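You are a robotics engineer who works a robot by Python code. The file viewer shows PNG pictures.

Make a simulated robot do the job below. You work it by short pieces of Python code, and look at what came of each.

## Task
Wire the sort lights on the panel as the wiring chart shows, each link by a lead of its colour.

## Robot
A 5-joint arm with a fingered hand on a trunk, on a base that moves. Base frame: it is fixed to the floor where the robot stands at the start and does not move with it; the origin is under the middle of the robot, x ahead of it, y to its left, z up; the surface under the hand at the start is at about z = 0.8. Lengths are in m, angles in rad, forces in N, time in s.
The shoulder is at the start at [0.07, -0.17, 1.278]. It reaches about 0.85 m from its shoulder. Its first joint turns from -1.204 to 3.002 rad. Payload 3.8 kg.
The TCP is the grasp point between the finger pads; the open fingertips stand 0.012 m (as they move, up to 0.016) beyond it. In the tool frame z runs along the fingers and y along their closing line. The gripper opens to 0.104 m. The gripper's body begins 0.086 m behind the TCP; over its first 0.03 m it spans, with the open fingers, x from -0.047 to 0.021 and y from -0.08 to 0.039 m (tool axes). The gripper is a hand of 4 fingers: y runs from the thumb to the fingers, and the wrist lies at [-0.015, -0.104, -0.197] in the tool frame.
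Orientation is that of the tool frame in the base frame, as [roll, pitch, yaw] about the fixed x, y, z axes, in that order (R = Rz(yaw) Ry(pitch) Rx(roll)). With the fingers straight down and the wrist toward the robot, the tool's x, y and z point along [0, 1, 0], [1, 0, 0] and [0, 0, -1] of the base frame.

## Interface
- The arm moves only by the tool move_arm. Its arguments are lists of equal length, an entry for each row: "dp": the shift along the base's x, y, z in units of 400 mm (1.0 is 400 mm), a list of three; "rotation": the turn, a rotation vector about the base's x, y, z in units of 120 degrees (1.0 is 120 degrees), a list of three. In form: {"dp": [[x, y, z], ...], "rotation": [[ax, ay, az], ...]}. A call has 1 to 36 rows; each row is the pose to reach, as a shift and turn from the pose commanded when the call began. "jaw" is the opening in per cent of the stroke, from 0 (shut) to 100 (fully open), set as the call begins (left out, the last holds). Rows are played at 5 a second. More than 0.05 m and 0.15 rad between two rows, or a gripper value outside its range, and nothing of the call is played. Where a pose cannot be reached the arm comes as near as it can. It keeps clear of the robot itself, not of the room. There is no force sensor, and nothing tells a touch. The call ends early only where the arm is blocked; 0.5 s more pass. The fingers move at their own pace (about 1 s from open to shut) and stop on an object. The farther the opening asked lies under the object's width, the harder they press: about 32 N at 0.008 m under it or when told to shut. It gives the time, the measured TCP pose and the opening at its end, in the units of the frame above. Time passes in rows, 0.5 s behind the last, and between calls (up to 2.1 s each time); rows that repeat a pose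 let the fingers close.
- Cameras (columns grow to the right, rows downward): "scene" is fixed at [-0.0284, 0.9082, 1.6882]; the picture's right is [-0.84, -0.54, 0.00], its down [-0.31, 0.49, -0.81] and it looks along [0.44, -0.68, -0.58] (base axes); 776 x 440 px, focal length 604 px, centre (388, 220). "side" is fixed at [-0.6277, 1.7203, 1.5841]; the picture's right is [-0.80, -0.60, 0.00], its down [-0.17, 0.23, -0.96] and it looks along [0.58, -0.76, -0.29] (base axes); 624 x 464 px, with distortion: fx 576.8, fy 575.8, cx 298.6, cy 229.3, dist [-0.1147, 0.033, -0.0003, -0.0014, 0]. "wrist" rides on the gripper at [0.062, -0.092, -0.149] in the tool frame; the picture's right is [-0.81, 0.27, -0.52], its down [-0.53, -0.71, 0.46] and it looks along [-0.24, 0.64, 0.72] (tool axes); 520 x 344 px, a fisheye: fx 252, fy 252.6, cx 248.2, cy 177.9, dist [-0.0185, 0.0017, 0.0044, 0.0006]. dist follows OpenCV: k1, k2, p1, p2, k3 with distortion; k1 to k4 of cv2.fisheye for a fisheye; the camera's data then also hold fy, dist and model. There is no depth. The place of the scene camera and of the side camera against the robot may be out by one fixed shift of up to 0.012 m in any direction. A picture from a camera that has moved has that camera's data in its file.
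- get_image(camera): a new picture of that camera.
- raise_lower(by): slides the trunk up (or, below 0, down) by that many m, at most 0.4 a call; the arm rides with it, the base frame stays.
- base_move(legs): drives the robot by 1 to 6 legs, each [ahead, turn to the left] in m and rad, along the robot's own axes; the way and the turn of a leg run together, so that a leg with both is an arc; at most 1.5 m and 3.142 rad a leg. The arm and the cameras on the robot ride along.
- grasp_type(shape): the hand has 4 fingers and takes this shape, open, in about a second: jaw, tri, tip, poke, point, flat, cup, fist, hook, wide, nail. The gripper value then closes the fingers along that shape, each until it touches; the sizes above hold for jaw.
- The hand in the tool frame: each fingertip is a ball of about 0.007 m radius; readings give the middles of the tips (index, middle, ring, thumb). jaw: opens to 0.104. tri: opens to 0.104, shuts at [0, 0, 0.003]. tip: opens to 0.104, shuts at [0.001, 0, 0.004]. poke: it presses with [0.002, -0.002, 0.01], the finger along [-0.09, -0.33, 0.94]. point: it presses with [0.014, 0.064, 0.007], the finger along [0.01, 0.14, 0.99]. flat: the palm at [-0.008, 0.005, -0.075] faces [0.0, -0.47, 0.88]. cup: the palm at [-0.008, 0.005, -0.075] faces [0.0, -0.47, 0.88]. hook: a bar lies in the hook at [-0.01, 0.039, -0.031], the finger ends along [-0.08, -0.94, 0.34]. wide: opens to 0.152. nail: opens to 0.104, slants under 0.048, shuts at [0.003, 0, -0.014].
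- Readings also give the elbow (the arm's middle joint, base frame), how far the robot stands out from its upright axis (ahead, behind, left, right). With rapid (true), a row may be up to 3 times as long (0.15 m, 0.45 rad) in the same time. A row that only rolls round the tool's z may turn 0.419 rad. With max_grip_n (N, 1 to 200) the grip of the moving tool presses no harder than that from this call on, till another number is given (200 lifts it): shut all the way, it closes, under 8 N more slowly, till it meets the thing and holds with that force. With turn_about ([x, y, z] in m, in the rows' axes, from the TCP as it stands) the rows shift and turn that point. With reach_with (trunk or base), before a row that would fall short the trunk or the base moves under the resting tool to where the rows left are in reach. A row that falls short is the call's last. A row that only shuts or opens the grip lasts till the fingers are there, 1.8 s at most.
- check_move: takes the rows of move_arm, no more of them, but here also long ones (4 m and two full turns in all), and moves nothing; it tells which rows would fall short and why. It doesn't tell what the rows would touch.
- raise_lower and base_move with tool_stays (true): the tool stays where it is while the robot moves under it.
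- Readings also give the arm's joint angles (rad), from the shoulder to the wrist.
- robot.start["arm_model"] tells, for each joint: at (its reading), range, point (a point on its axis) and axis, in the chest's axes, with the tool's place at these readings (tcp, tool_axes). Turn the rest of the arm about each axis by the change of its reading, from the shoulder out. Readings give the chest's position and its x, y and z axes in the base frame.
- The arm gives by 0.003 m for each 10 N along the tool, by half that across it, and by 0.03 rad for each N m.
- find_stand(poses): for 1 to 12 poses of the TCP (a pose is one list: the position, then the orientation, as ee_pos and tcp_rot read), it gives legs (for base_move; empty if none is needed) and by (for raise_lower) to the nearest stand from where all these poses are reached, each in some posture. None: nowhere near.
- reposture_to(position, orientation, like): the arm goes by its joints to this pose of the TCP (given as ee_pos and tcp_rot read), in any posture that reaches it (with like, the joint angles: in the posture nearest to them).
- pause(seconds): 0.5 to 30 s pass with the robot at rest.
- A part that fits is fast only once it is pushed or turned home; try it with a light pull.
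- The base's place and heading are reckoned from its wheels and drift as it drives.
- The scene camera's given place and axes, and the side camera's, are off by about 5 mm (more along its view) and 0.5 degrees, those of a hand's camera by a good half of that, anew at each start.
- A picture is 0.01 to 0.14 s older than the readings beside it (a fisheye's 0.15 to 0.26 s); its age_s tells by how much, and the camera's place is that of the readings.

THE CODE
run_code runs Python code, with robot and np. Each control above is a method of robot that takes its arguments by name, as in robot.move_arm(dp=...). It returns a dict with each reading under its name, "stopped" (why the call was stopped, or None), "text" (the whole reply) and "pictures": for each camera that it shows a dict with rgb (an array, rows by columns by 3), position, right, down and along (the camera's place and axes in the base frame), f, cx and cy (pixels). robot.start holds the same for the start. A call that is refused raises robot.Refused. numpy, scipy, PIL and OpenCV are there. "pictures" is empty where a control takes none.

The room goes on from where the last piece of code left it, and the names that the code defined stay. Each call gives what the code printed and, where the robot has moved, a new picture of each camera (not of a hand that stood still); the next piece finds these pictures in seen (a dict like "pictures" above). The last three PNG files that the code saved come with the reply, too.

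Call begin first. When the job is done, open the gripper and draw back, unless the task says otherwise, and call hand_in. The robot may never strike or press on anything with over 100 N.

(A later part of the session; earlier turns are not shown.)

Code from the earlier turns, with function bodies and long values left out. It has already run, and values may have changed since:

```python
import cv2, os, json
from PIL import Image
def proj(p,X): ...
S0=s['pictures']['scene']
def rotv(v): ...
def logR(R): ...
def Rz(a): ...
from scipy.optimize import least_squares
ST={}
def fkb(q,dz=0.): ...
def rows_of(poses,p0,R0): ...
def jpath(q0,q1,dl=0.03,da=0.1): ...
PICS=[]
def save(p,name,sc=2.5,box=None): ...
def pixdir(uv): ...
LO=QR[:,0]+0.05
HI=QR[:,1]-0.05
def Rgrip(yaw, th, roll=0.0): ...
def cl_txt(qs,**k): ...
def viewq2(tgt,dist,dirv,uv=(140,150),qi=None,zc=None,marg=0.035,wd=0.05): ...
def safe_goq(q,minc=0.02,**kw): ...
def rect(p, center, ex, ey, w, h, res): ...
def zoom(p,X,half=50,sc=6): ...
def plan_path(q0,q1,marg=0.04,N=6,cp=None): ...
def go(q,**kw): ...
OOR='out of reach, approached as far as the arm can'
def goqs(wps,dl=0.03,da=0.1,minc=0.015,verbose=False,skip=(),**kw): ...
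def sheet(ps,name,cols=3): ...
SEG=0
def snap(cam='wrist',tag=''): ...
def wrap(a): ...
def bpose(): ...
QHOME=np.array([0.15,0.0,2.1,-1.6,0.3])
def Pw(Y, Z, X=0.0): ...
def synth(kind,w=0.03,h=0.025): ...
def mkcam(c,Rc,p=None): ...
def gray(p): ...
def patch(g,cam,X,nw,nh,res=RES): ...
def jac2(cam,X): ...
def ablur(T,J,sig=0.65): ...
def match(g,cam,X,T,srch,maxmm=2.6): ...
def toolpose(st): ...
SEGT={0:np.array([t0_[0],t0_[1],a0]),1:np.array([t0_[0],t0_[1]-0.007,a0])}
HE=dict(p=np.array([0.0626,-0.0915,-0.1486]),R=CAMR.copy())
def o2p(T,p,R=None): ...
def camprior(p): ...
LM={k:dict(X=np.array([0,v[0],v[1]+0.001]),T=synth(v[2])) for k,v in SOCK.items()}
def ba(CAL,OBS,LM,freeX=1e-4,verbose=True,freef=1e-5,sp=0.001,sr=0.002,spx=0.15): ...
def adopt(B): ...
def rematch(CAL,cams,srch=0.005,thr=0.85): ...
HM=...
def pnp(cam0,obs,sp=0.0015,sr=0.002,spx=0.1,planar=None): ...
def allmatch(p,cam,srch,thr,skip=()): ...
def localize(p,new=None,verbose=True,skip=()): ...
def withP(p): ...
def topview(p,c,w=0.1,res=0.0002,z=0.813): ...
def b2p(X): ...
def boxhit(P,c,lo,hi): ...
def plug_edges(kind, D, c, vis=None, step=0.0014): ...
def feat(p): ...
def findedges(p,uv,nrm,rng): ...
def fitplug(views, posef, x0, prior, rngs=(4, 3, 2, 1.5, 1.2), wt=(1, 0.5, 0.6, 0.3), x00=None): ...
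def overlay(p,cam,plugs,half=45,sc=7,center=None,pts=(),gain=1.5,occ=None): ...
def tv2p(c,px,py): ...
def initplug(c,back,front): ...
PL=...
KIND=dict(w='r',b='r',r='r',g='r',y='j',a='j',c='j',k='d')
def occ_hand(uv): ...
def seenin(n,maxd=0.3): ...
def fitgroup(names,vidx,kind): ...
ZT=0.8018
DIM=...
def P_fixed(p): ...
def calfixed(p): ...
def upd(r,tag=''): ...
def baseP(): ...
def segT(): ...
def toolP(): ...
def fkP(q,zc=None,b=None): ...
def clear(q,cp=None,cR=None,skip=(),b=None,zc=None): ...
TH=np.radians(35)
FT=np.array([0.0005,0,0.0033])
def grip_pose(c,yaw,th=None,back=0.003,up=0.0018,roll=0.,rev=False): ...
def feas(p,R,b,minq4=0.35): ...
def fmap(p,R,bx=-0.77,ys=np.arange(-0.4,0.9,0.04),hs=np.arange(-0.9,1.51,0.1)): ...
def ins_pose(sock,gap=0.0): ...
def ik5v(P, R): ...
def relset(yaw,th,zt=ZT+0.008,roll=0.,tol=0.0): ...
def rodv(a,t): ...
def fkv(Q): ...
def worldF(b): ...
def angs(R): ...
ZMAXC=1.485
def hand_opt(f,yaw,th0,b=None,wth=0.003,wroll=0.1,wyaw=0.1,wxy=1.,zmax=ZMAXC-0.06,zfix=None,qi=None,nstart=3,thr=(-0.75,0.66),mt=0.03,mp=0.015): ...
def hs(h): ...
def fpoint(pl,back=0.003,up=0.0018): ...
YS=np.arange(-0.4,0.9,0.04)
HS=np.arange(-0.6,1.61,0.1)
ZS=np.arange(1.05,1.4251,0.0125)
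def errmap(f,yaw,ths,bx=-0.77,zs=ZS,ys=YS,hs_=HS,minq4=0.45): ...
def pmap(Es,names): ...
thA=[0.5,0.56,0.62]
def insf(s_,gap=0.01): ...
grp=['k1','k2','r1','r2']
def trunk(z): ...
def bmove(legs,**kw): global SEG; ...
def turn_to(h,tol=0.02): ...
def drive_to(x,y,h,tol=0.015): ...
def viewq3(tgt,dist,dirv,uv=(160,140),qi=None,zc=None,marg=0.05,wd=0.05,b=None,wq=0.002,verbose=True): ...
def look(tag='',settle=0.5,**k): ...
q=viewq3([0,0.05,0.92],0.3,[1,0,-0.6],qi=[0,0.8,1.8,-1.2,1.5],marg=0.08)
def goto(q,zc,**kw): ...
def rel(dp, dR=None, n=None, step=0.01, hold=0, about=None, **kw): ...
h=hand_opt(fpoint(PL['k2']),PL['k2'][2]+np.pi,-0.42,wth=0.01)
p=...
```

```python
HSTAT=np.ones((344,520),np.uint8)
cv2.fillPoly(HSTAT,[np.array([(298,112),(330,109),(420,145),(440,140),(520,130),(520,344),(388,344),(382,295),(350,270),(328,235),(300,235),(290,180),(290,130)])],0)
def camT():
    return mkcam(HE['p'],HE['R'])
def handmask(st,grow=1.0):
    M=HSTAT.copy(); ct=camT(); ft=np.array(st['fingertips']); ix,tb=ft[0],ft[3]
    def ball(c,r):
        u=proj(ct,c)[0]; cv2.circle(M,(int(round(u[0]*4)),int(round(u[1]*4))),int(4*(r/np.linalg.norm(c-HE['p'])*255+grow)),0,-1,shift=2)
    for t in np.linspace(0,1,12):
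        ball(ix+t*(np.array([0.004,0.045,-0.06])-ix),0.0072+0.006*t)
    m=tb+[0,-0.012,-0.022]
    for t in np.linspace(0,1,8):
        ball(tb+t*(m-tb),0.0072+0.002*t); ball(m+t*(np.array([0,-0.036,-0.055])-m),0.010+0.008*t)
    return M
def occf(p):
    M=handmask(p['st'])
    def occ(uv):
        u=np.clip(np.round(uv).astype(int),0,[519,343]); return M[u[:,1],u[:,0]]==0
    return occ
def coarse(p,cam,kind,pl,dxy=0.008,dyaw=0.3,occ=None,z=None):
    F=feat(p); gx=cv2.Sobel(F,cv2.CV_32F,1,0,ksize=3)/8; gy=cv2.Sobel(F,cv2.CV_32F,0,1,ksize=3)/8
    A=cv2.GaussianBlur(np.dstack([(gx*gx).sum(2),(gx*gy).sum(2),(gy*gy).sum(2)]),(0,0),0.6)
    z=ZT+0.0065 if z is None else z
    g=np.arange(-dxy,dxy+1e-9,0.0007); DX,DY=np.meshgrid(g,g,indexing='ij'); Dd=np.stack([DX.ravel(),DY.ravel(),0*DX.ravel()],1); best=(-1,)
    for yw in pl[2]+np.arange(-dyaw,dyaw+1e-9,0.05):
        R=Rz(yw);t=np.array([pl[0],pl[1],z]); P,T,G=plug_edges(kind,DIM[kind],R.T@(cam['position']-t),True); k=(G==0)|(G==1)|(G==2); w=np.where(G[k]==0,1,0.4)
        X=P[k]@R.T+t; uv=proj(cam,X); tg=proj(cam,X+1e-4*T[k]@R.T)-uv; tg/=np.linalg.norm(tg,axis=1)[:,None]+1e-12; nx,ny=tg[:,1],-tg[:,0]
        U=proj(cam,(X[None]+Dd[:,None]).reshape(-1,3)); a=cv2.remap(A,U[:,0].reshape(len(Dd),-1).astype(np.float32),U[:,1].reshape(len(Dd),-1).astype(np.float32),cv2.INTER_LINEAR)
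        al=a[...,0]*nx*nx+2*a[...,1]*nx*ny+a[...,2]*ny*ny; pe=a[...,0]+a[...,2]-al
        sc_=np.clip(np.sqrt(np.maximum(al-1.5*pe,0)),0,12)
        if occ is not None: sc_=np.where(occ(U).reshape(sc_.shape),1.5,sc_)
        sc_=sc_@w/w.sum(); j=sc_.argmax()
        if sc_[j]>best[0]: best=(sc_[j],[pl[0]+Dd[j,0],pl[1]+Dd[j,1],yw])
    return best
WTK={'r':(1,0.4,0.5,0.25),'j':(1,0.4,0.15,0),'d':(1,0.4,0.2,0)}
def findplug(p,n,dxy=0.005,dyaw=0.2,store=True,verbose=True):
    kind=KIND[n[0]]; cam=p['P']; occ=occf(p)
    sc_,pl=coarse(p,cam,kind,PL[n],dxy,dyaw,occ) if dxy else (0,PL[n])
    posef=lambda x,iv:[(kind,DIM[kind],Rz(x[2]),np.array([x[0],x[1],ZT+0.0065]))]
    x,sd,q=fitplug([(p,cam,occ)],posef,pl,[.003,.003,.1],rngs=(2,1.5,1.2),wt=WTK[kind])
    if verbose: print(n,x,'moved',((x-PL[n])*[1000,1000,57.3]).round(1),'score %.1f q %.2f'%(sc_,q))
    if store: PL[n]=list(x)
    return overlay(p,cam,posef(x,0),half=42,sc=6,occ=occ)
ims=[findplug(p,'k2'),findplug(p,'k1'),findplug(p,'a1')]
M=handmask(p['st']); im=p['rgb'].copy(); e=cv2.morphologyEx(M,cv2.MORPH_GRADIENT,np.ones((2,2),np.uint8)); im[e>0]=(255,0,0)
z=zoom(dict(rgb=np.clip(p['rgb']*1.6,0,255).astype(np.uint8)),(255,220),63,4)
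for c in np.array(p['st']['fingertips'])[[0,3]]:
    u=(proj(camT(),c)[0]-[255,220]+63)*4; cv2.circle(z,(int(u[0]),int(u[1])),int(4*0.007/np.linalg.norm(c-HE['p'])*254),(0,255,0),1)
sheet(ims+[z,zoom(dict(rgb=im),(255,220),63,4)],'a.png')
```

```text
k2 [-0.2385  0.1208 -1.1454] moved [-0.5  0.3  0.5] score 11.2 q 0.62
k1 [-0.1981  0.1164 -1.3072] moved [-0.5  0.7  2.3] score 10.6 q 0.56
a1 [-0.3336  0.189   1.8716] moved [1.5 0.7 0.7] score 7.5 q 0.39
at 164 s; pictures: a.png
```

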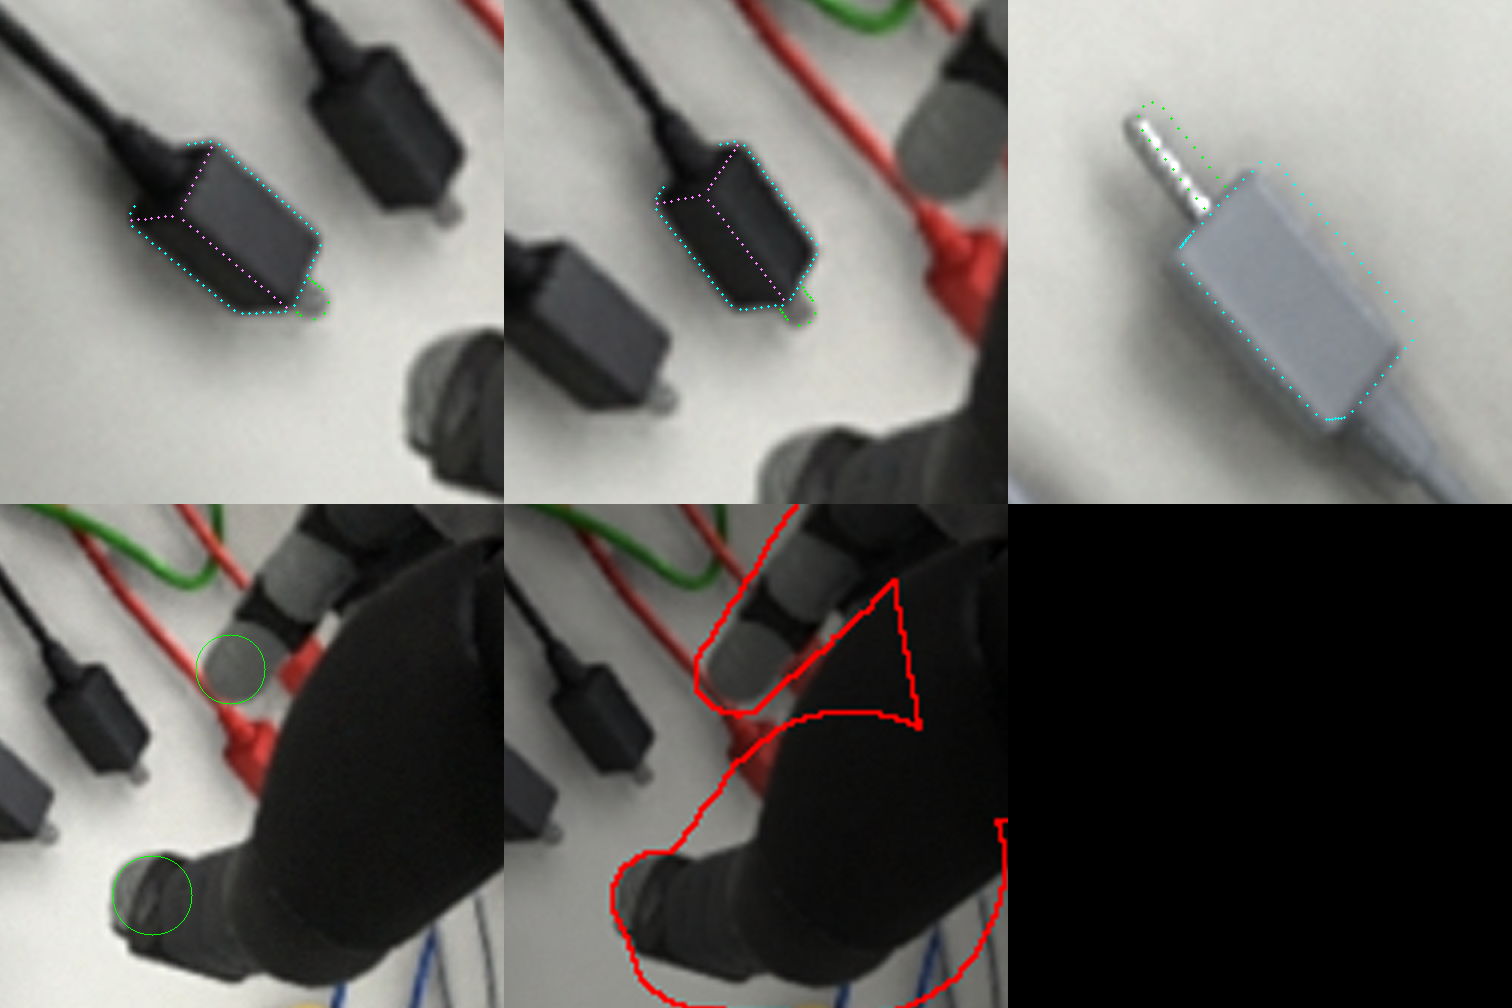

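```python
def handmask(st,grow=1.0):
    M=HSTAT.copy(); ct=camT(); ft=np.array(st['fingertips']); ix,tb=ft[0],ft[3]
    def ball(c,r):
        u=proj(ct,c)[0]; cv2.circle(M,(int(round(u[0]*4)),int(round(u[1]*4))),int(4*(r/np.linalg.norm(c-HE['p'])*255+grow)),0,-1,shift=2)
    for t in np.linspace(0,1,12):
        ball(ix+t*(np.array([0.004,0.045,-0.06])-ix),0.0072+0.006*t)
    m=tb+[0,-0.004,-0.018]
    for t in np.linspace(0,1,8): ball(tb+t*(m-tb),0.0072+0.001*t)
    cv2.fillPoly(M,[np.array([(300,160),(280,175),(265,198),(256,225),(252,250),(262,274),(280,276),(330,235)])],0)
    return M
def jaw(j,rows=1,**kw):
    return upd(robot.move_arm(dp=[[0,0,0]]*rows,rotation=[[0,0,0]]*rows,jaw=j,**kw),'jaw')
def local(dpt,dR,pt,W,usez=True,wz=0.003,q0=None):
    # joint and trunk step that shifts tool point pt by dpt and turns the tool by dR (panel frame); W weights the turn error
    q0=ST['q'] if q0 is None else q0; b=baseP(); p0,R0=fkP(q0,b=b); X0=p0+R0@pt; Rt=rotv(dR)@R0
    def f(x):
        p,R=fkP(q0+x[:5],b=b); dz=x[5] if usez else 0
        return np.r_[p+R@pt+[0,0,dz]-X0-dpt,W@logR(R@Rt.T),wz*x[5]]
    lo=np.r_[np.minimum(LO-0.03-q0,-1e-4),-0.3];hi=np.r_[np.maximum(HI+0.03-q0,1e-4),max(1e-4,ZMAXC-ST['cp'][2])]
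    o=least_squares(f,np.zeros(6),bounds=(lo,hi),xtol=1e-12,ftol=1e-12,gtol=1e-14,x_scale=[1,1,1,1,1,.3]); p,R=fkP(q0+o.x[:5],b=b)
    return o.x[:5],(o.x[5] if usez else 0.),logR(R@Rt.T),o.fun[:3]
def dq_move(dq,n=None,hold=0,**kw):
    q0=ST['q']; p0,R0=fkb(q0); n=n or len(jpath(q0,q0+dq,0.012,0.05))
    dp,ro=rows_of([fkb(q0+dq*t) for t in list(np.linspace(0,1,n+1)[1:])+[1.]*hold],p0,R0)
    r=upd(robot.move_arm(dp=dp,rotation=ro,**kw),'dq')
    if r['stopped'] or OOR in r: print('DQ:',r['stopped'],r.get(OOR))
    return r
def dtrunk(dz):
    if abs(dz)<0.0002: return
    r=upd(robot.raise_lower(by=float(dz)),'trunk')
    if r['stopped']: print('TRUNK',r['text'])
def bothmove(dq,dz,maxs=0.006,upfirst=True):
    n=max(1,int(np.ceil(abs(dz)/maxs)))
    for i in range(n):
        if (dz>0)==upfirst: dtrunk(dz/n); dq_move(dq/n)
        else: dq_move(dq/n); dtrunk(dz/n)
def curtool(p):
    if p.get('ok'): return p['tp'],p['tR']
    return toolP()
def align_hand(p,f,yaw,usez=False,th=None,wth=0.001,maxs=0.02):
    tp,tR=curtool(p); y_,t_,r_=angs(tR); dR=logR(Rgrip(yaw,t_ if th is None else th)@tR.T)
    W=np.diag([0.05,wth,0.05])@Rz(-yaw); d=f-(tp+tR@FT)
    dq,dz,er,ep=local(d,dR,FT,W,usez)
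    print('  align d',(d*1000).round(1),'dR',(dR*1000).round(0),'dz %.1f'%(dz*1000),'left',(Rz(-yaw)@er*1000).round(0))
    bothmove(dq,dz,maxs)
def hand_err(p,f,yaw):
    tp,tR=curtool(p); y_,t_,r_=angs(tR); e=Rz(-yaw)@(tp+tR@FT-f)
    return 'err(along,left,up) %s dyaw %.3f th %.2f roll %.3f'%((e*1000).round(1),wrap(y_-yaw),t_,r_)
r=jaw(26); print(r['grip_width'],r['fingertips'])
f=fpoint(PL['k2']); yw=PL['k2'][2]+np.pi
p=look(); align_hand(p,f+[0,0,0.06],yw); p=look(); print(hand_err(p,f,yw))
dtrunk(-0.04); p=look(); print(hand_err(p,f,yw)); ims=[findplug(p,'k2')]
f=fpoint(PL['k2']); yw=PL['k2'][2]+np.pi
align_hand(p,f+[0,0,0.02],yw); p=look(); print(hand_err(p,f,yw)); 
dtrunk(-0.014); p=look(); print(hand_err(p,f,yw)); ims.append(findplug(p,'k2',store=False))
sheet(ims,'a.png',2)
```

```text
0.0265 [[0.0003, 0.0192, 0.0045], [-0.0089, -0.004, -0.0472], [-0.0248, -0.0069, -0.0565], [-0.0002, -0.0216, 0.0027]]
loc n=15 med=0.07 max=0.12 dcam [ 0.7  0.1 -0.2] seg [-0.7667 -0.0346  0.0429]
  align d [0.7 2.6 1.7] dR [-1.  2. 10.] dz 0.0 left [-0.  5. -0.]
loc n=16 med=0.06 max=0.12 dcam [-0.5  0.1 -0.7] seg [-0.7667 -0.0346  0.0429]
err(along,left,up) [-0.2  0.6 60.1] dyaw -0.001 th -0.43 roll 0.005
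loc n=12 med=0.07 max=0.13 dcam [-0.6 -1.  -0.5] seg [-0.7667 -0.0347  0.0429]
err(along,left,up) [-0.3  0.4 20.3] dyaw -0.000 th -0.42 roll 0.006
k2 [-0.2384  0.1208 -1.133 ] moved [ 0.  -0.   0.7] score 9.4 q 0.60
  align d [ 0.2  0.4 -0.3] dR [ 3. -6. 13.] dz 0.0 left [ 0. -3.  0.]
loc n=13 med=0.08 max=0.13 dcam [-0.6 -0.6 -0.2] seg [-0.7668 -0.0348  0.0429]
err(along,left,up) [ 0.6  0.4 20.3] dyaw -0.004 th -0.42 roll 0.001
loc n=11 med=0.06 max=0.15 dcam [-0.1  0.2  0.3] seg [-0.7668 -0.0348  0.043 ]
err(along,left,up) [0.5 0.3 6.3] dyaw -0.003 th -0.42 roll 0.000
k2 [-0.2384  0.1206 -1.1533] moved [ 0.  -0.2 -1.2] score 8.0 q 0.62
at 171 s; pictures: scene, wrist, side, a.png
```

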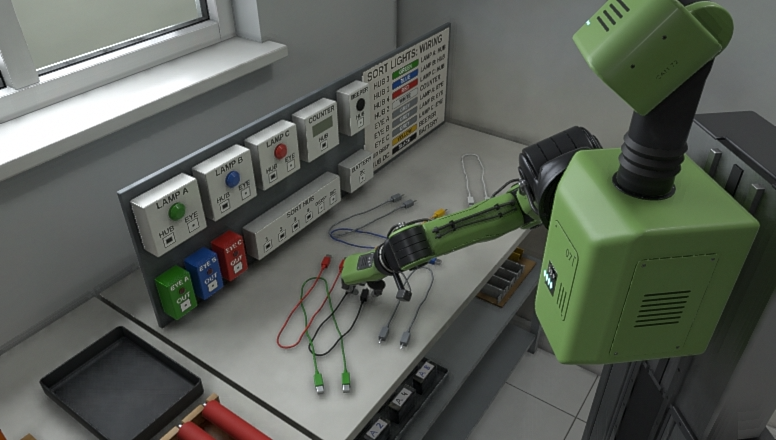

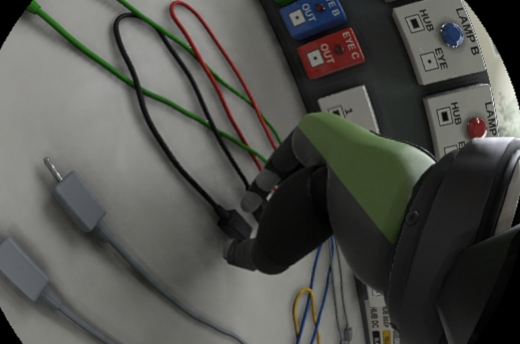

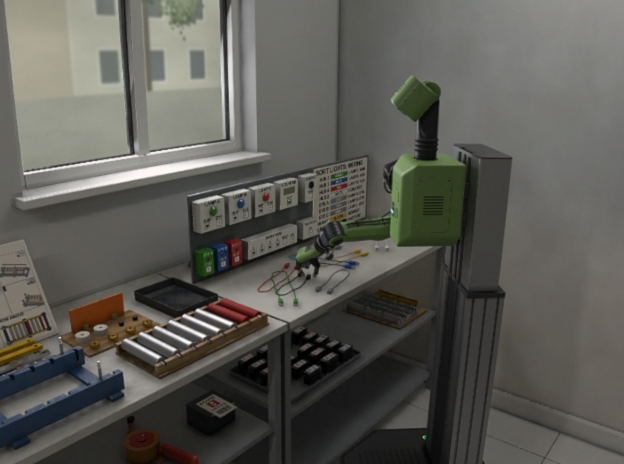

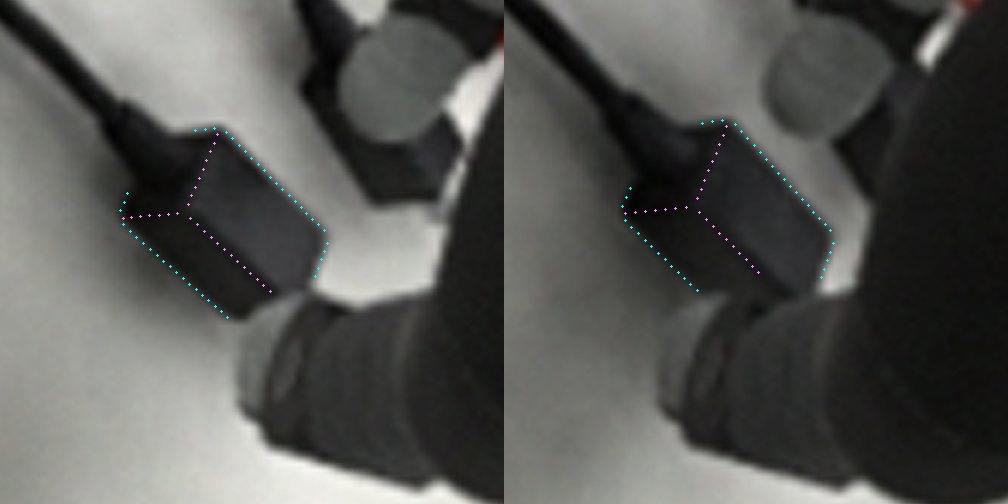

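```python
def fz(p,half=42,sc=6,c=(238,222),gain=1.8): return np.clip(zoom(p,c,half,sc)*gain,0,255).astype(np.uint8)
dtrunk(-0.0063); p=look(); print(hand_err(p,f,yw)); ims=[fz(p)]
r=jaw(0,max_grip_n=20); print(r['grip_width'],r['fingertips']); p=look(); print(hand_err(p,f,yw)); ims.append(findplug(p,'k2',store=False)); ims.append(fz(p))
dtrunk(0.01); p=look(); ims.append(fz(p)); print(ST['r']['grip_width'])
dtrunk(0.04); p=look(); ims.append(fz(p)); print(ST['r']['grip_width'],ST['r']['fingertips'])
upd(robot.pause(seconds=3)); p=look(); ims.append(fz(p))
sheet(ims,'a.png')
```

```text
loc n=11 med=0.05 max=0.15 dcam [ 0.2  0.1 -0.5] seg [-0.7667 -0.0348  0.043 ]
err(along,left,up) [ 0.4 -0.  -0.3] dyaw -0.003 th -0.42 roll -0.002
0.0112 [[0.001, 0.0115, 0.0038], [-0.0086, -0.0027, -0.052], [-0.0245, -0.0075, -0.061], [0.0007, -0.0133, 0.0021]]
loc n=11 med=0.06 max=0.14 dcam [ 0.1  0.2 -0.6] seg [-0.7667 -0.0349  0.0431]
err(along,left,up) [ 0.4  0.  -0.3] dyaw -0.003 th -0.42 roll -0.002
k2 [-0.2395  0.12   -1.135 ] moved [-1.  -0.8 -0.1] score 3.7 q 0.48
loc n=12 med=0.07 max=0.11 dcam [0.2 0.2 0.3] seg [-0.7668 -0.0349  0.043 ]
0.0105
loc n=15 med=0.07 max=0.14 dcam [-0.5 -0.6 -0.2] seg [-0.767  -0.035   0.0428]
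0.0105 [[0.001, 0.0115, 0.0038], [-0.0076, -0.0022, -0.0586], [-0.0245, -0.0054, -0.0658], [0.0007, -0.0133, 0.0021]]
loc n=15 med=0.07 max=0.14 dcam [-0.4 -0.5 -0.1] seg [-0.767  -0.0351  0.0428]
at 181 s; pictures: scene, wrist, side, a.png
```

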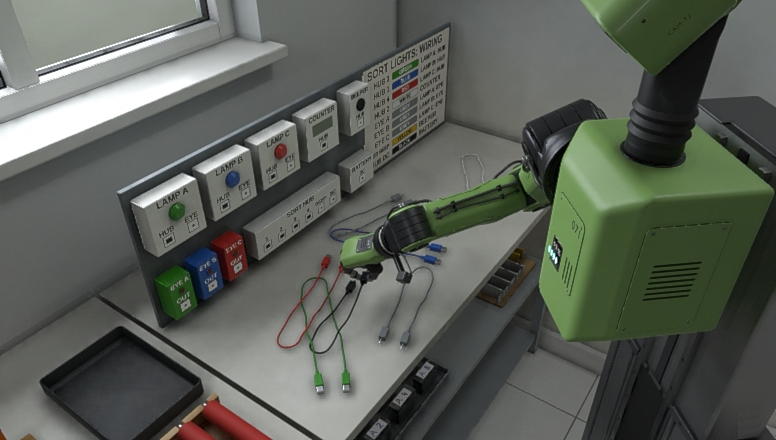

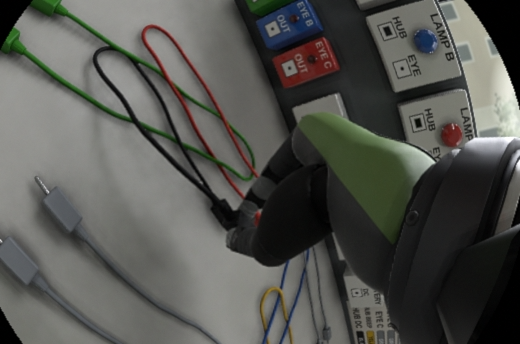

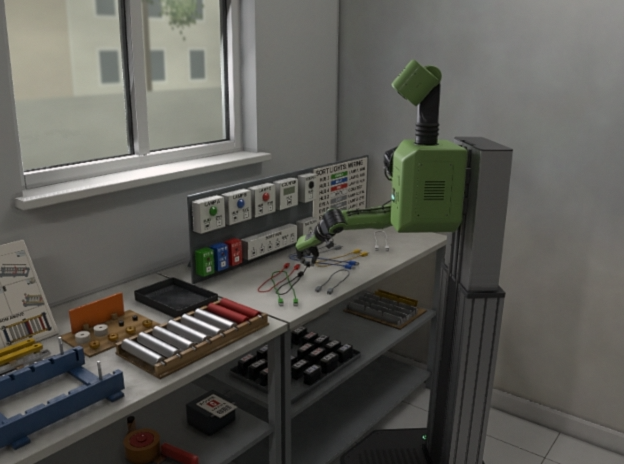

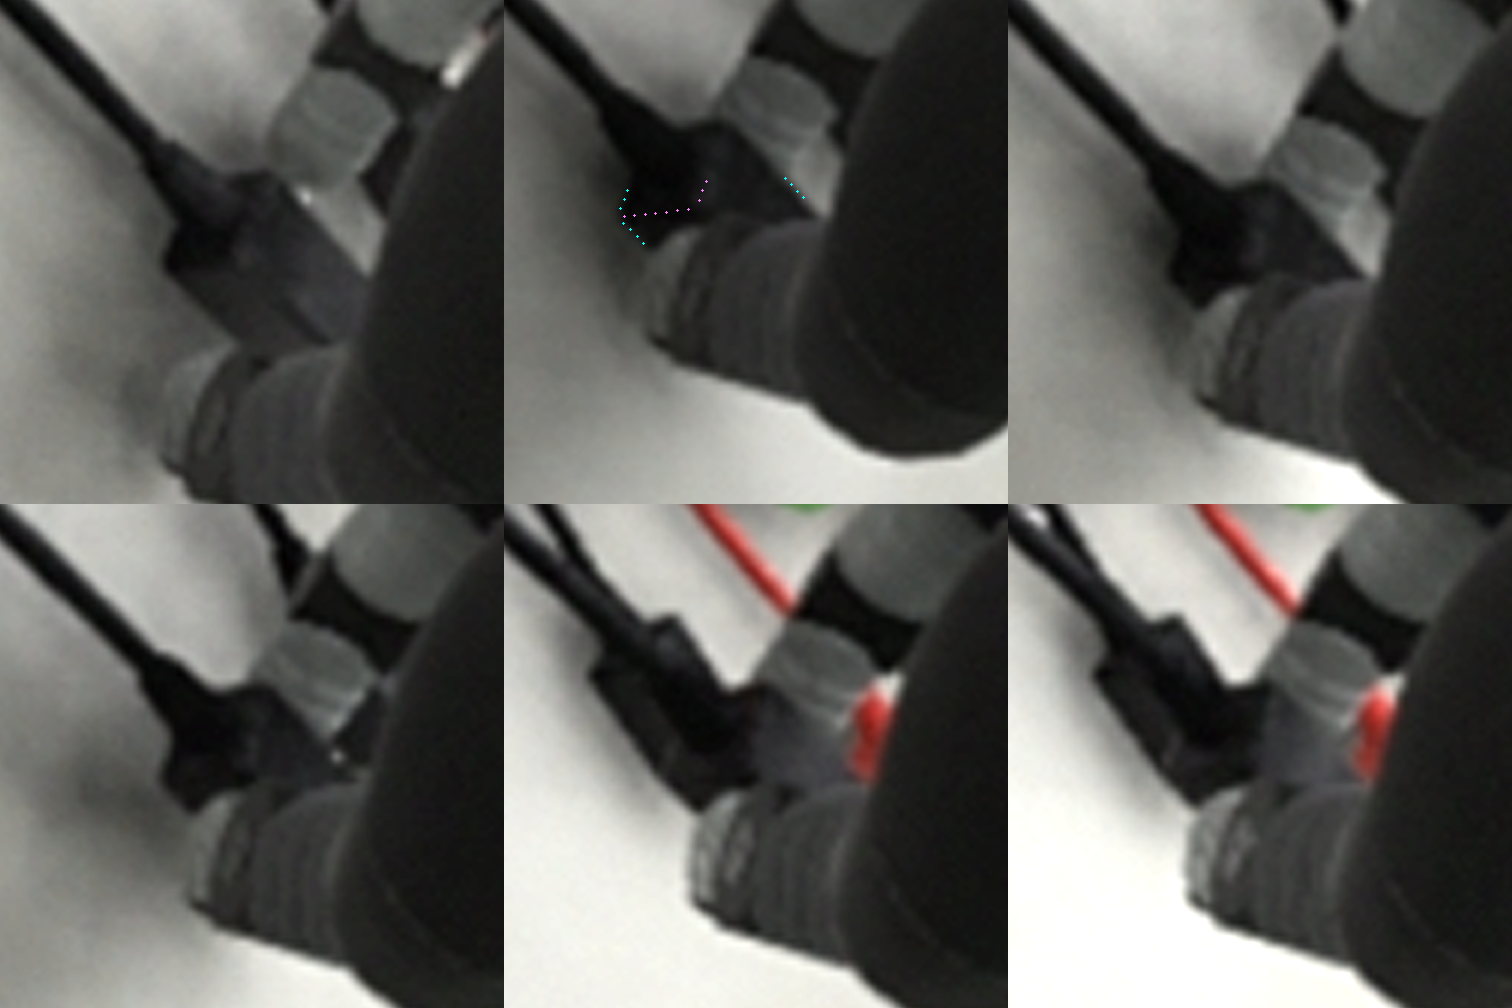

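```python
def carry(q1,z1,lift=0.06,**kw):
    # go to joints q1 with the trunk at z1+lift, keeping the fingertips about lift above the table
    q0=ST['q'];z0=ST['cp'][2]; z1=z1+lift; b=baseP()
    n=max(1,int(np.ceil(abs(z1-z0)/0.03)))
    qa=q0
    for i in range(1,n+1):
        qb=q0+(q1-q0)*i/n
        fzs=[ (lambda pr:(pr[0]+pr[1]@FT)[2])(fkP(qa+(qb-qa)*t,0.,b)) for t in np.linspace(0,1,8)]
        need=ZT+0.008+lift*0.7-min(fzs); zi=min(ZMAXC,max(z0+(z1-z0)*(i-0.5)/n,need))
        trunk(zi); goqs([qb],skip=('tip','ring','thumb'),**kw); qa=qb
    trunk(z1)
def path_info(q0,q1,z0,z1):
    b=baseP()
    for t in np.linspace(0,1,6):
        p_,R_=fkP(q0+(q1-q0)*t,z0+(z1-z0)*t,b); print('   ',(p_+R_@FT).round(3),np.round(angs(R_),2))
th_=angs(p['tR'])[1]; tgt=(-0.22,0.035,0.1)
g=hand_opt(fpoint(tgt),tgt[2]+np.pi,th_,wth=0.03,wroll=0.05,wyaw=0.015,wxy=0.3); print(hs(g))
path_info(ST['q'],g['q'],ST['cp'][2],g['zc']+0.05)
print(hs(hand_opt(fpoint(tgt),tgt[2],TH,wth=0.03)))
print(hs(hand_opt(insf('BAT'),0,TH,wth=0.03,zmax=1.48,mp=0.005)));print(hs(hand_opt(insf('HD'),0,TH,wth=0.03,zmax=1.48,mp=0.005)))
```

```text
q [-0.94  1.32  1.59  0.29  0.34] zc 1.305 err [ 0.  0. -0.] dyaw 0.00 th -0.42 roll -0.00
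    [-0.24   0.123  0.859] [ 2.   -0.42 -0.  ]
    [-0.215  0.11   0.848] [ 2.24 -0.47 -0.02]
    [-0.201  0.094  0.84 ] [ 2.48 -0.51 -0.01]
    [-0.199  0.076  0.838] [ 2.73 -0.51  0.01]
    [-0.206  0.056  0.844] [ 2.99 -0.48  0.01]
    [-0.223  0.035  0.86 ] [-3.04 -0.42 -0.  ]
q [-0.48  0.92  2.24 -1.92  2.8 ] zc 1.191 err [ 0. -0.  0.] dyaw 0.00 th 0.61 roll 0.00
q [ 0.08  0.86  0.62 -0.73  2.43] zc 1.384 err [ 0.  0. -0.] dyaw -0.00 th 0.61 roll -0.00
q [-0.01  0.86  1.19 -1.25  2.49] zc 1.327 err [ 0.  0. -0.] dyaw -0.00 th 0.61 roll -0.00
at 181 s; pictures: none, as the robot has not moved
```

```python
def lower_to(zf,p=None):
    p=p or look(verbose=False); tp,tR=curtool(p); dtrunk(zf-(tp+tR@FT)[2])
def put_down(n,rev,back=0.003,openj=26,extra=0.0003):
    lower_to(ZT+0.0083+0.012); p=look(verbose=False); lower_to(ZT+0.0083+extra,p)
    tp,tR=curtool(p); y_=angs(tR)[0]+(np.pi if rev else 0); c=tp+tR@FT+Rz(y_)@[back,0,0]; PL[n]=[c[0],c[1],wrap(y_)]
    jaw(openj); dtrunk(0.05); p=look()
    return p
carry(g['q'],g['zc']); p=put_down('k2',True)
save(findplug(p,'k2',0.008,0.4),'a.png',1)
```

```text
localize: too few 2
loc n=5 med=0.08 max=0.10 dcam [-0.1  0.1 -0.3] seg [-0.7669 -0.035   0.0429]
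k2 [-0.213   0.027  -0.6453] moved [  7.2  -8.  -42.9] score 6.3 q 0.53
at 196 s; pictures: scene, wrist, side, a.png
```

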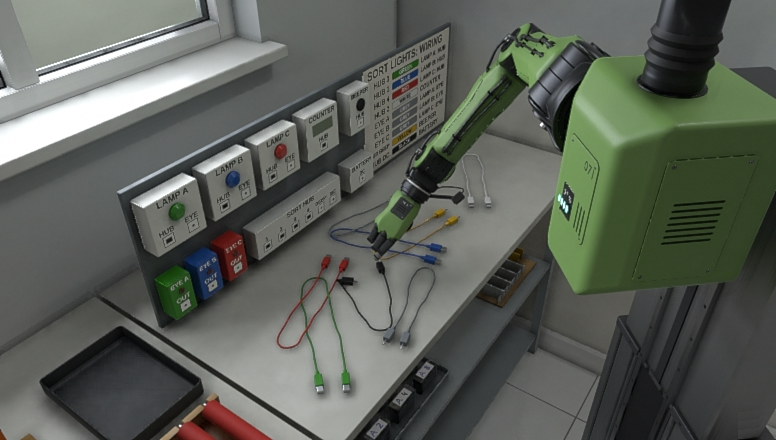

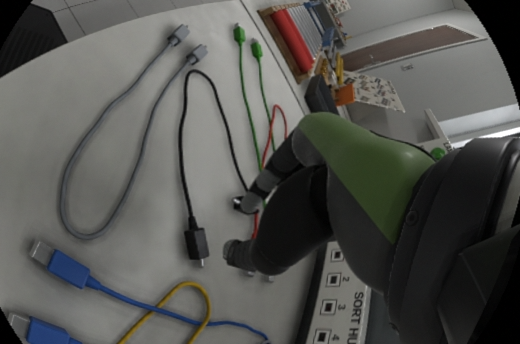

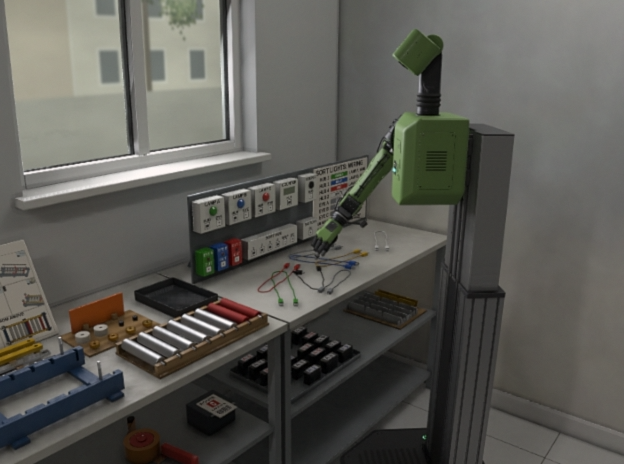

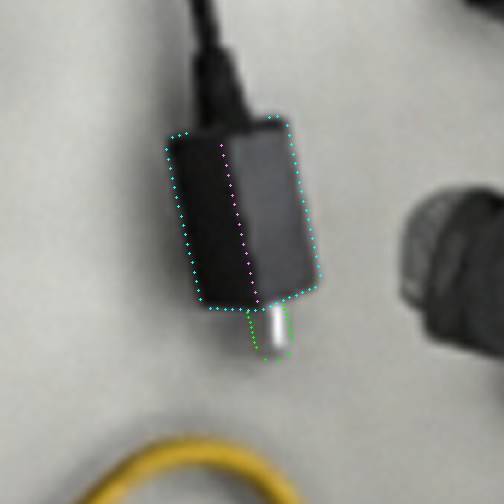

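```python
def scenetop(name='a.png',p=None,c=(-0.21,0.05),w=0.9,h=0.46,res=0.0007,marks=True):
    p=p or robot.get_image(camera='scene')['pictures']['scene']; cam=dict(SCAM,rgb=p['rgb'])
    im=rect(cam,[c[0],c[1],ZT+0.006],[0,-1,0],[-1,0,0],w,h,res); im=np.clip(im*1.25,0,255).astype(np.uint8); H_,W_=im.shape[:2]
    for y in np.arange(-0.6,0.61,0.1):
        u=int(W_/2-(y-c[1])/res); cv2.line(im,(u,H_-12),(u,H_),(255,255,0),1); cv2.putText(im,'%.1f'%y,(u+2,H_-3),0,0.45,(255,255,0),1)
    for x in np.arange(-0.4,0.01,0.1):
        v=int(H_/2-(x-c[0])/res); cv2.line(im,(0,v),(12,v),(255,255,0),1); cv2.putText(im,'%.1f'%x,(14,v+4),0,0.45,(255,255,0),1)
    if marks:
        for n,a in PL.items():
            u=W_/2-(a[1]-c[1])/res;v=H_/2-(a[0]-c[0])/res
            cv2.arrowedLine(im,(int(u),int(v)),(int(u-25*np.sin(a[2])),int(v-25*np.cos(a[2]))),(255,0,255),1,tipLength=0.25); cv2.putText(im,n,(int(u)+12,int(v)+24),0,0.4,(255,0,255),1)
    TV.update(c=c,res=res,W=W_,H=H_); Image.fromarray(im).save(name); return p
TV={}
def tvpt(u,v): return np.array([TV['c'][0]-(v-TV['H']/2)*TV['res'],TV['c'][1]-(u-TV['W']/2)*TV['res']])
def setplug(n,back,tip):
    a=tvpt(*back);b=tvpt(*tip); d=(b-a)/np.linalg.norm(b-a); m=(a+b)/2-d*DIM[KIND[n[0]]]['tl']/2; PL[n]=[m[0],m[1],np.arctan2(d[1],d[0])]; print(n,np.round(PL[n],3))
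# calibrate the scene camera on the panel landmarks and two known plugs
SCAM=P_fixed(S0); g0=S0['rgb'].astype(np.float32).mean(2); HMs=HM; HM=np.ones((440,776),np.uint8); O=[]
for k,l in LM.items():
    m=match(g0,SCAM,l['X'],l['T'],0.015,maxmm=6)
    if m and m[1]>0.8: O.append((k,m[0]))
HM=HMs
X_=np.array([LM[k]['X'] for k,u in O]);U_=np.array([u for k,u in O]);R_=np.array([SCAM['right'],SCAM['down'],SCAM['along']]).T
def mks(x):
    R=rotv(x[3:])@R_; return dict(f=S0['f'],cx=388.,cy=220.,position=SCAM['position']+x[:3],right=R[:,0],down=R[:,1],along=R[:,2])
o=least_squares(lambda x:np.r_[(proj(mks(x),X_)-U_).ravel()/0.15,x[:3]/0.01,x[3:]/0.01],np.zeros(6),loss='soft_l1'); print(len(O),o.x,np.median(abs(o.fun[:-6]))*0.15); SCAM=mks(o.x)
scenetop()
print(hs(hand_opt(fpoint(PL['k2']),PL['k2'][2],TH,wth=0.03)))
```

```text
44 [ 0.0085  0.0016 -0.0052 -0.0012 -0.0032 -0.0029] 0.04853720672842599
q [ 0.02  0.52  1.39 -1.96  2.94] zc 1.346 err [ 0.  -0.5  0. ] dyaw -0.00 th 0.41 roll 0.02
at 196 s; pictures: a.png
```

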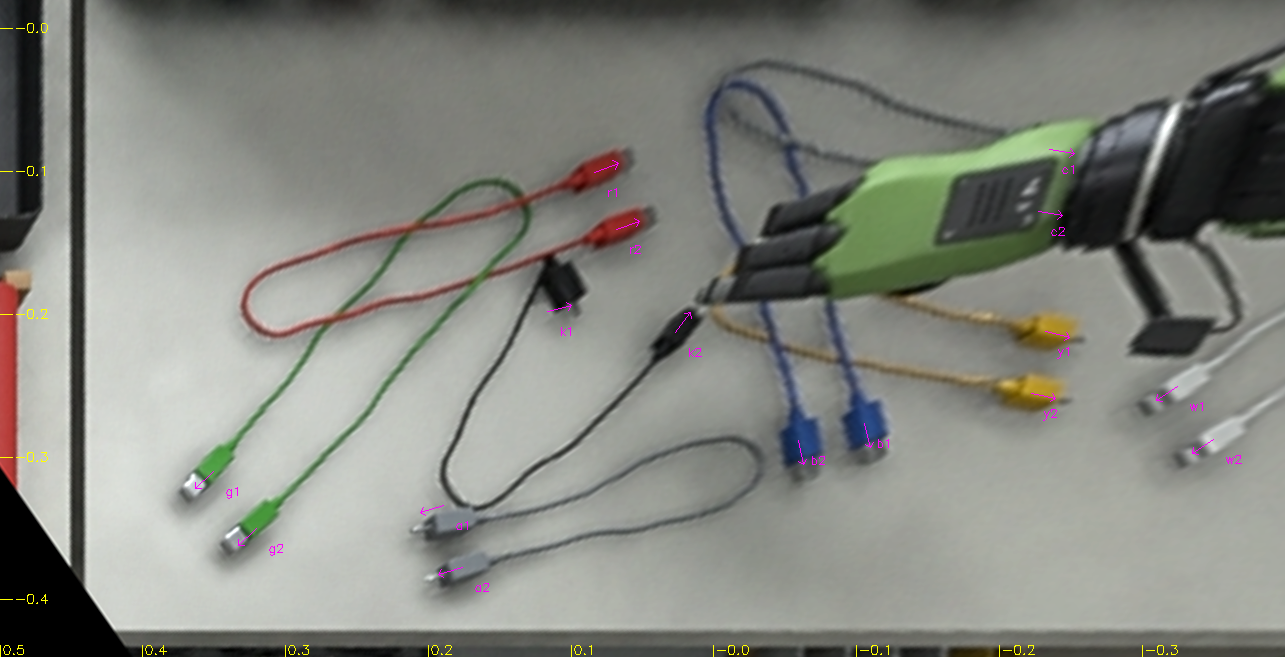

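```python
sheet([np.clip(zoom(p_,(230,200),125,3)*1.6,0,255).astype(np.uint8) for p_ in PICS[-4:]],'a.png',2)
print([ (p_['st']['grip_width'],p_['st']['time_s']) for p_ in PICS[-4:]])
```

```text
[(0.0105, 180.9), (0.0103, 190.2), (0.0103, 191.9), (0.0277, 195.8)]
at 196 s; pictures: a.png
```

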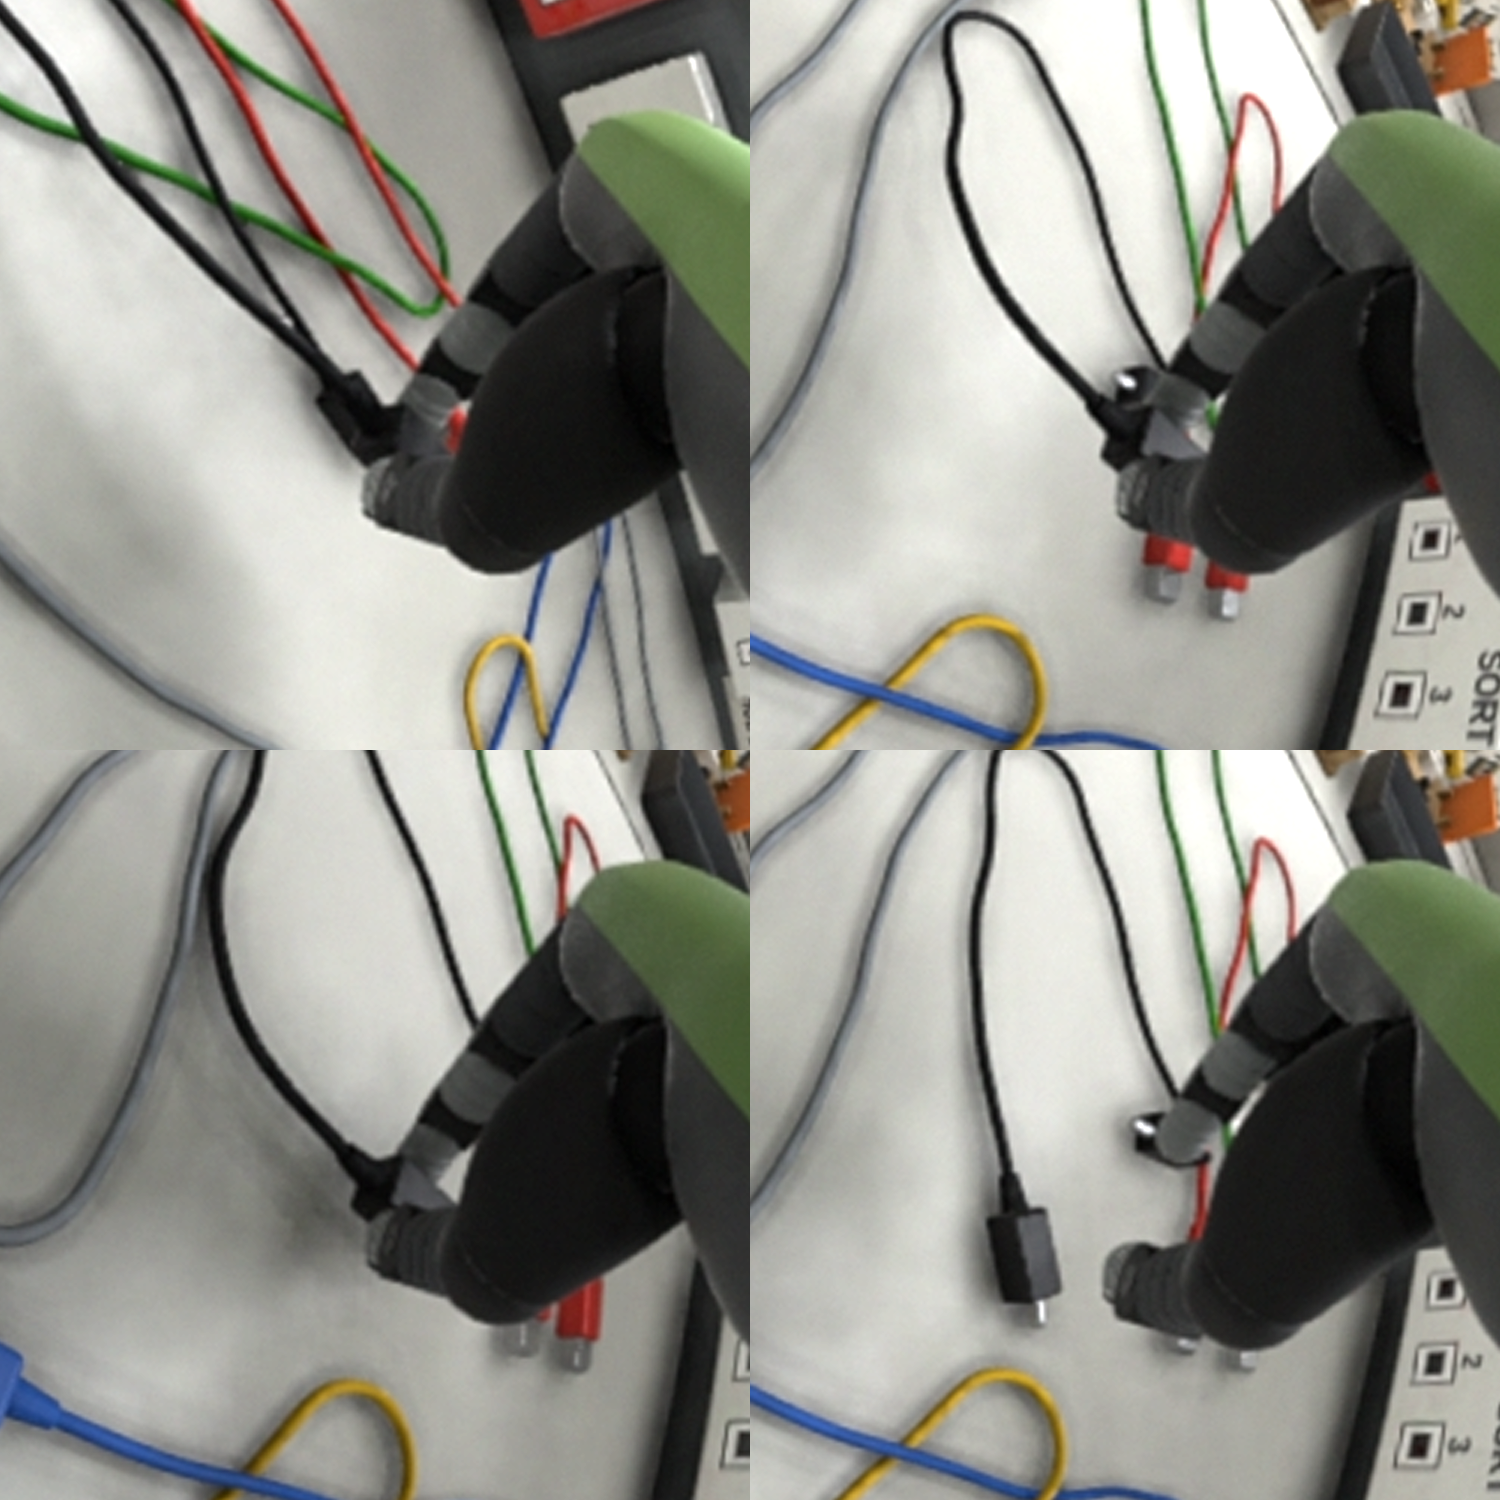

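```python
from scipy.ndimage import distance_transform_edt
ZI=np.arange(1.05,1.4801,0.0125)
def Epick(n,ths=(0.58,0.64),bx=-0.77,rev=False,pl=None):
    pl=PL[n] if pl is None else pl
    return errmap(fpoint(pl),pl[2]+(np.pi if rev else 0),ths,bx=bx)
def Eins(s_,th=0.61,bx=-0.77): return np.maximum(errmap(insf(s_,0.0),0,[th],zs=ZI,bx=bx),errmap(insf(s_,0.03),0,[th],zs=ZI,bx=bx))
def both(Es,tol=0.02):
    ok=np.all([E<=tol for E in Es],0); d=distance_transform_edt(np.pad(ok,1))[1:-1,1:-1]
    if not ok.any(): print('no common stand'); return None
    from scipy.ndimage import uniform_filter
    i,j=np.unravel_index((d+uniform_filter(ok*1.,3)).argmax(),d.shape); print('stand y %.2f h %.2f margin %.1f cells %d'%(YS[j],HS[i],d[i,j],ok.sum())); return YS[j],HS[i]
Es=[Epick('k2'),Eins('HD'),Eins('BAT')]; pmap(Es,['k2','HD','BAT']); both(Es[:2]);both([Es[0],Es[2]])
```

```text
k2                                | HD                                | BAT                              
 -0.0 ............................6.... | ................................. | .................................
  0.1 ........................643223... | ....................655.......... | .................655.............
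  0.2 ......................630000003.. | ...................5322.......... | ................5322.............
  0.3 .....................4000000023.. | .................5310002......... | ..............5310002............
  0.4 ....................3000000146... | ................41000034......... | .............41000034............
  0.5 ..................6200000025..... | ..............520000135.......... | ...........520000135.............
  0.6 .................5100000025...... | .............400000025........... | ..........400000025..............
  0.7 ......................1.......... | ...........6200000134............ | ........6200000134...............
  0.8 ................................. | ..........4000000135............. | .......4000000035................
  0.9 ................................. | .........30000000356............. | ......30000000356................
  1.0 ...........6....5556............. | .......51000000134............... | ....51000000134..................
  1.1 ........644201346................ | ......4000000024................. | ...4000000024....................
  1.2 ......542001356.................. | ....6200000123................... | .6200000123......................
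  1.3 .....4200135..................... | ...40000013...................... | 40000012.........................
  1.4 ....200125....................... | ..300001......................... | 00001............................
  1.5 ....22346........................ | .20012........................... | 012..............................
  1.6 ....46........................... | 2014............................. | 4................................
stand y -0.04 h 1.20 margin 1.0 cells 13
no common stand
at 196 s; pictures: none, as the robot has not moved
```

```python
def pick_err(pl,b,ths=(0.56,0.62),rev=False,zs=ZS):
    return errmap(fpoint(pl),pl[2]+(np.pi if rev else 0),ths,bx=b[0],ys=np.array([b[1]]),hs_=[b[2]],zs=zs)[0,0]
def stage_map(b,Xs=(-0.1,-0.16,-0.22,-0.28,-0.34),ths=(0.56,0.62),rev=False):
    yaws=np.arange(-1.5,2.6,0.1)
    for X in Xs:
        s_='X %.2f '%X
        for Y in b[1]+np.arange(0,-0.51,-0.1):
            ok=np.array([pick_err((X,Y,y),b,ths,rev)<0.025 for y in yaws]); runs=[];i=0
            while i<len(ok):
                if ok[i]:
                    j=i
                    while j+1<len(ok) and ok[j+1]: j+=1
                    if j>i: runs.append('%.1f..%.1f'%(yaws[i],yaws[j]))
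                    i=j
                i+=1
            s_+='| Y%.2f %s '%(Y,','.join(runs))
        print(s_)
stage_map(baseP())
print('reverse'); stage_map(baseP(),ths=(-0.65,-0.5,-0.35),rev=True)
print('h .55'); stage_map([-0.77,0.25,0.55])
```

```text
X -0.10 | Y0.19 0.7..1.2 | Y0.09 0.2..1.5 | Y-0.01 -0.4..1.8 | Y-0.11 -1.0..0.6,0.8..1.8 | Y-0.21 -1.3..-1.2,-0.7..1.4 | Y-0.31 0.4..0.8 
X -0.16 | Y0.19 0.8..1.3 | Y0.09 0.2..0.9,1.2..1.9 | Y-0.01 -0.4..0.5,1.2..2.0 | Y-0.11 -0.6..0.3,1.1..2.1 | Y-0.21 -0.7..0.2,1.1..1.5 | Y-0.31 -0.2..0.2 
X -0.22 | Y0.19 0.9..1.8 | Y0.09 0.4..0.7,1.4..2.1 | Y-0.01 -1.3..-1.1,-0.2..0.3,1.4..2.3 | Y-0.11 1.3..2.4 | Y-0.21 -0.3..-0.2 | Y-0.31 -0.2..0.0 
X -0.28 | Y0.19 1.5..2.0 | Y0.09 -1.4..-1.3,1.5..2.3 | Y-0.01 -1.2..-1.0,1.6..2.4 | Y-0.11 1.5..2.5 | Y-0.21 -0.1..0.0,1.8..2.0,2.2..2.3 | Y-0.31  
X -0.34 | Y0.19 1.6..2.3 | Y0.09 1.7..2.4 | Y-0.01 -1.1..-1.0,1.7..2.3 | Y-0.11 -0.8..-0.7,-0.4..-0.1,1.6..2.4 | Y-0.21 -0.5..-0.2,1.8..2.4 | Y-0.31 -0.4..-0.2 
reverse
X -0.10 | Y0.19 -1.4..-0.6 | Y0.09 -1.5..-0.7 | Y-0.01 -1.5..0.1 | Y-0.11 -1.5..0.2 | Y-0.21 -1.5..0.0 | Y-0.31 -1.4..-0.7 
X -0.16 | Y0.19 -1.3..-0.5 | Y0.09 -1.5..-0.7,-0.5..0.2 | Y-0.01 -1.5..0.4 | Y-0.11 -1.5..0.5 | Y-0.21 -1.5..0.2 | Y-0.31 -1.5..-0.7 
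X -0.22 | Y0.19 -1.2..-0.4,-0.1..0.0 | Y0.09 -1.5..0.4 | Y-0.01 -1.5..-1.3,-0.9..0.5 | Y-0.11 -0.9..0.6 | Y-0.21 -1.0..0.5 | Y-0.31 -1.5..-0.9 
X -0.28 | Y0.19 -1.0..0.3 | Y0.09 -1.5..-1.1,-0.7..0.6 | Y-0.01 -1.5..-1.4,-0.6..0.7 | Y-0.11 -0.5..0.5 | Y-0.21 -0.6..0.4 | Y-0.31  
X -0.34 | Y0.19 -0.7..-0.6,-0.2..0.6 | Y0.09 -0.5..0.5 | Y-0.01 -0.4..0.4 | Y-0.11 -0.3..0.5 | Y-0.21 -0.4..0.3 | Y-0.31  
h .55
X -0.10 | Y0.25 1.0..1.1 | Y0.15 0.7..1.0 | Y0.05 0.2..0.9 | Y-0.05 -0.4..1.1 | Y-0.15 -0.8..1.1 | Y-0.25 -0.9..0.1,0.6..0.9 
X -0.16 | Y0.25 1.1..1.2 | Y0.15 0.7..1.1 | Y0.05 0.1..1.4 | Y-0.05 -0.4..1.6 | Y-0.15 -1.2..1.5 | Y-0.25 -1.3..1.3 
X -0.22 | Y0.25 1.1..1.3 | Y0.15 0.7..1.6 | Y0.05 0.1..0.6,1.1..1.8 | Y-0.05 -0.4..0.3,1.1..1.8 | Y-0.15 -0.8..0.2,0.9..1.8 | Y-0.25 -1.0..0.2,0.6..1.3 
X -0.28 | Y0.25 1.2..1.3 | Y0.15 1.3..1.8 | Y0.05 0.2..0.4,1.3..2.0 | Y-0.05 -1.5..-1.3,-0.5..0.0,1.3..2.0 | Y-0.15 -0.5..-0.2,1.1..2.1 | Y-0.25 -0.7..-0.2,1.2..1.4 
X -0.34 | Y0.25  | Y0.15 1.4..2.1 | Y0.05 -1.5..-1.4,1.4..2.1 | Y-0.05 -1.3..-1.2,1.4..2.1 | Y-0.15 1.3..2.3 | Y-0.25
at 196 s; pictures: none, as the robot has not moved
```

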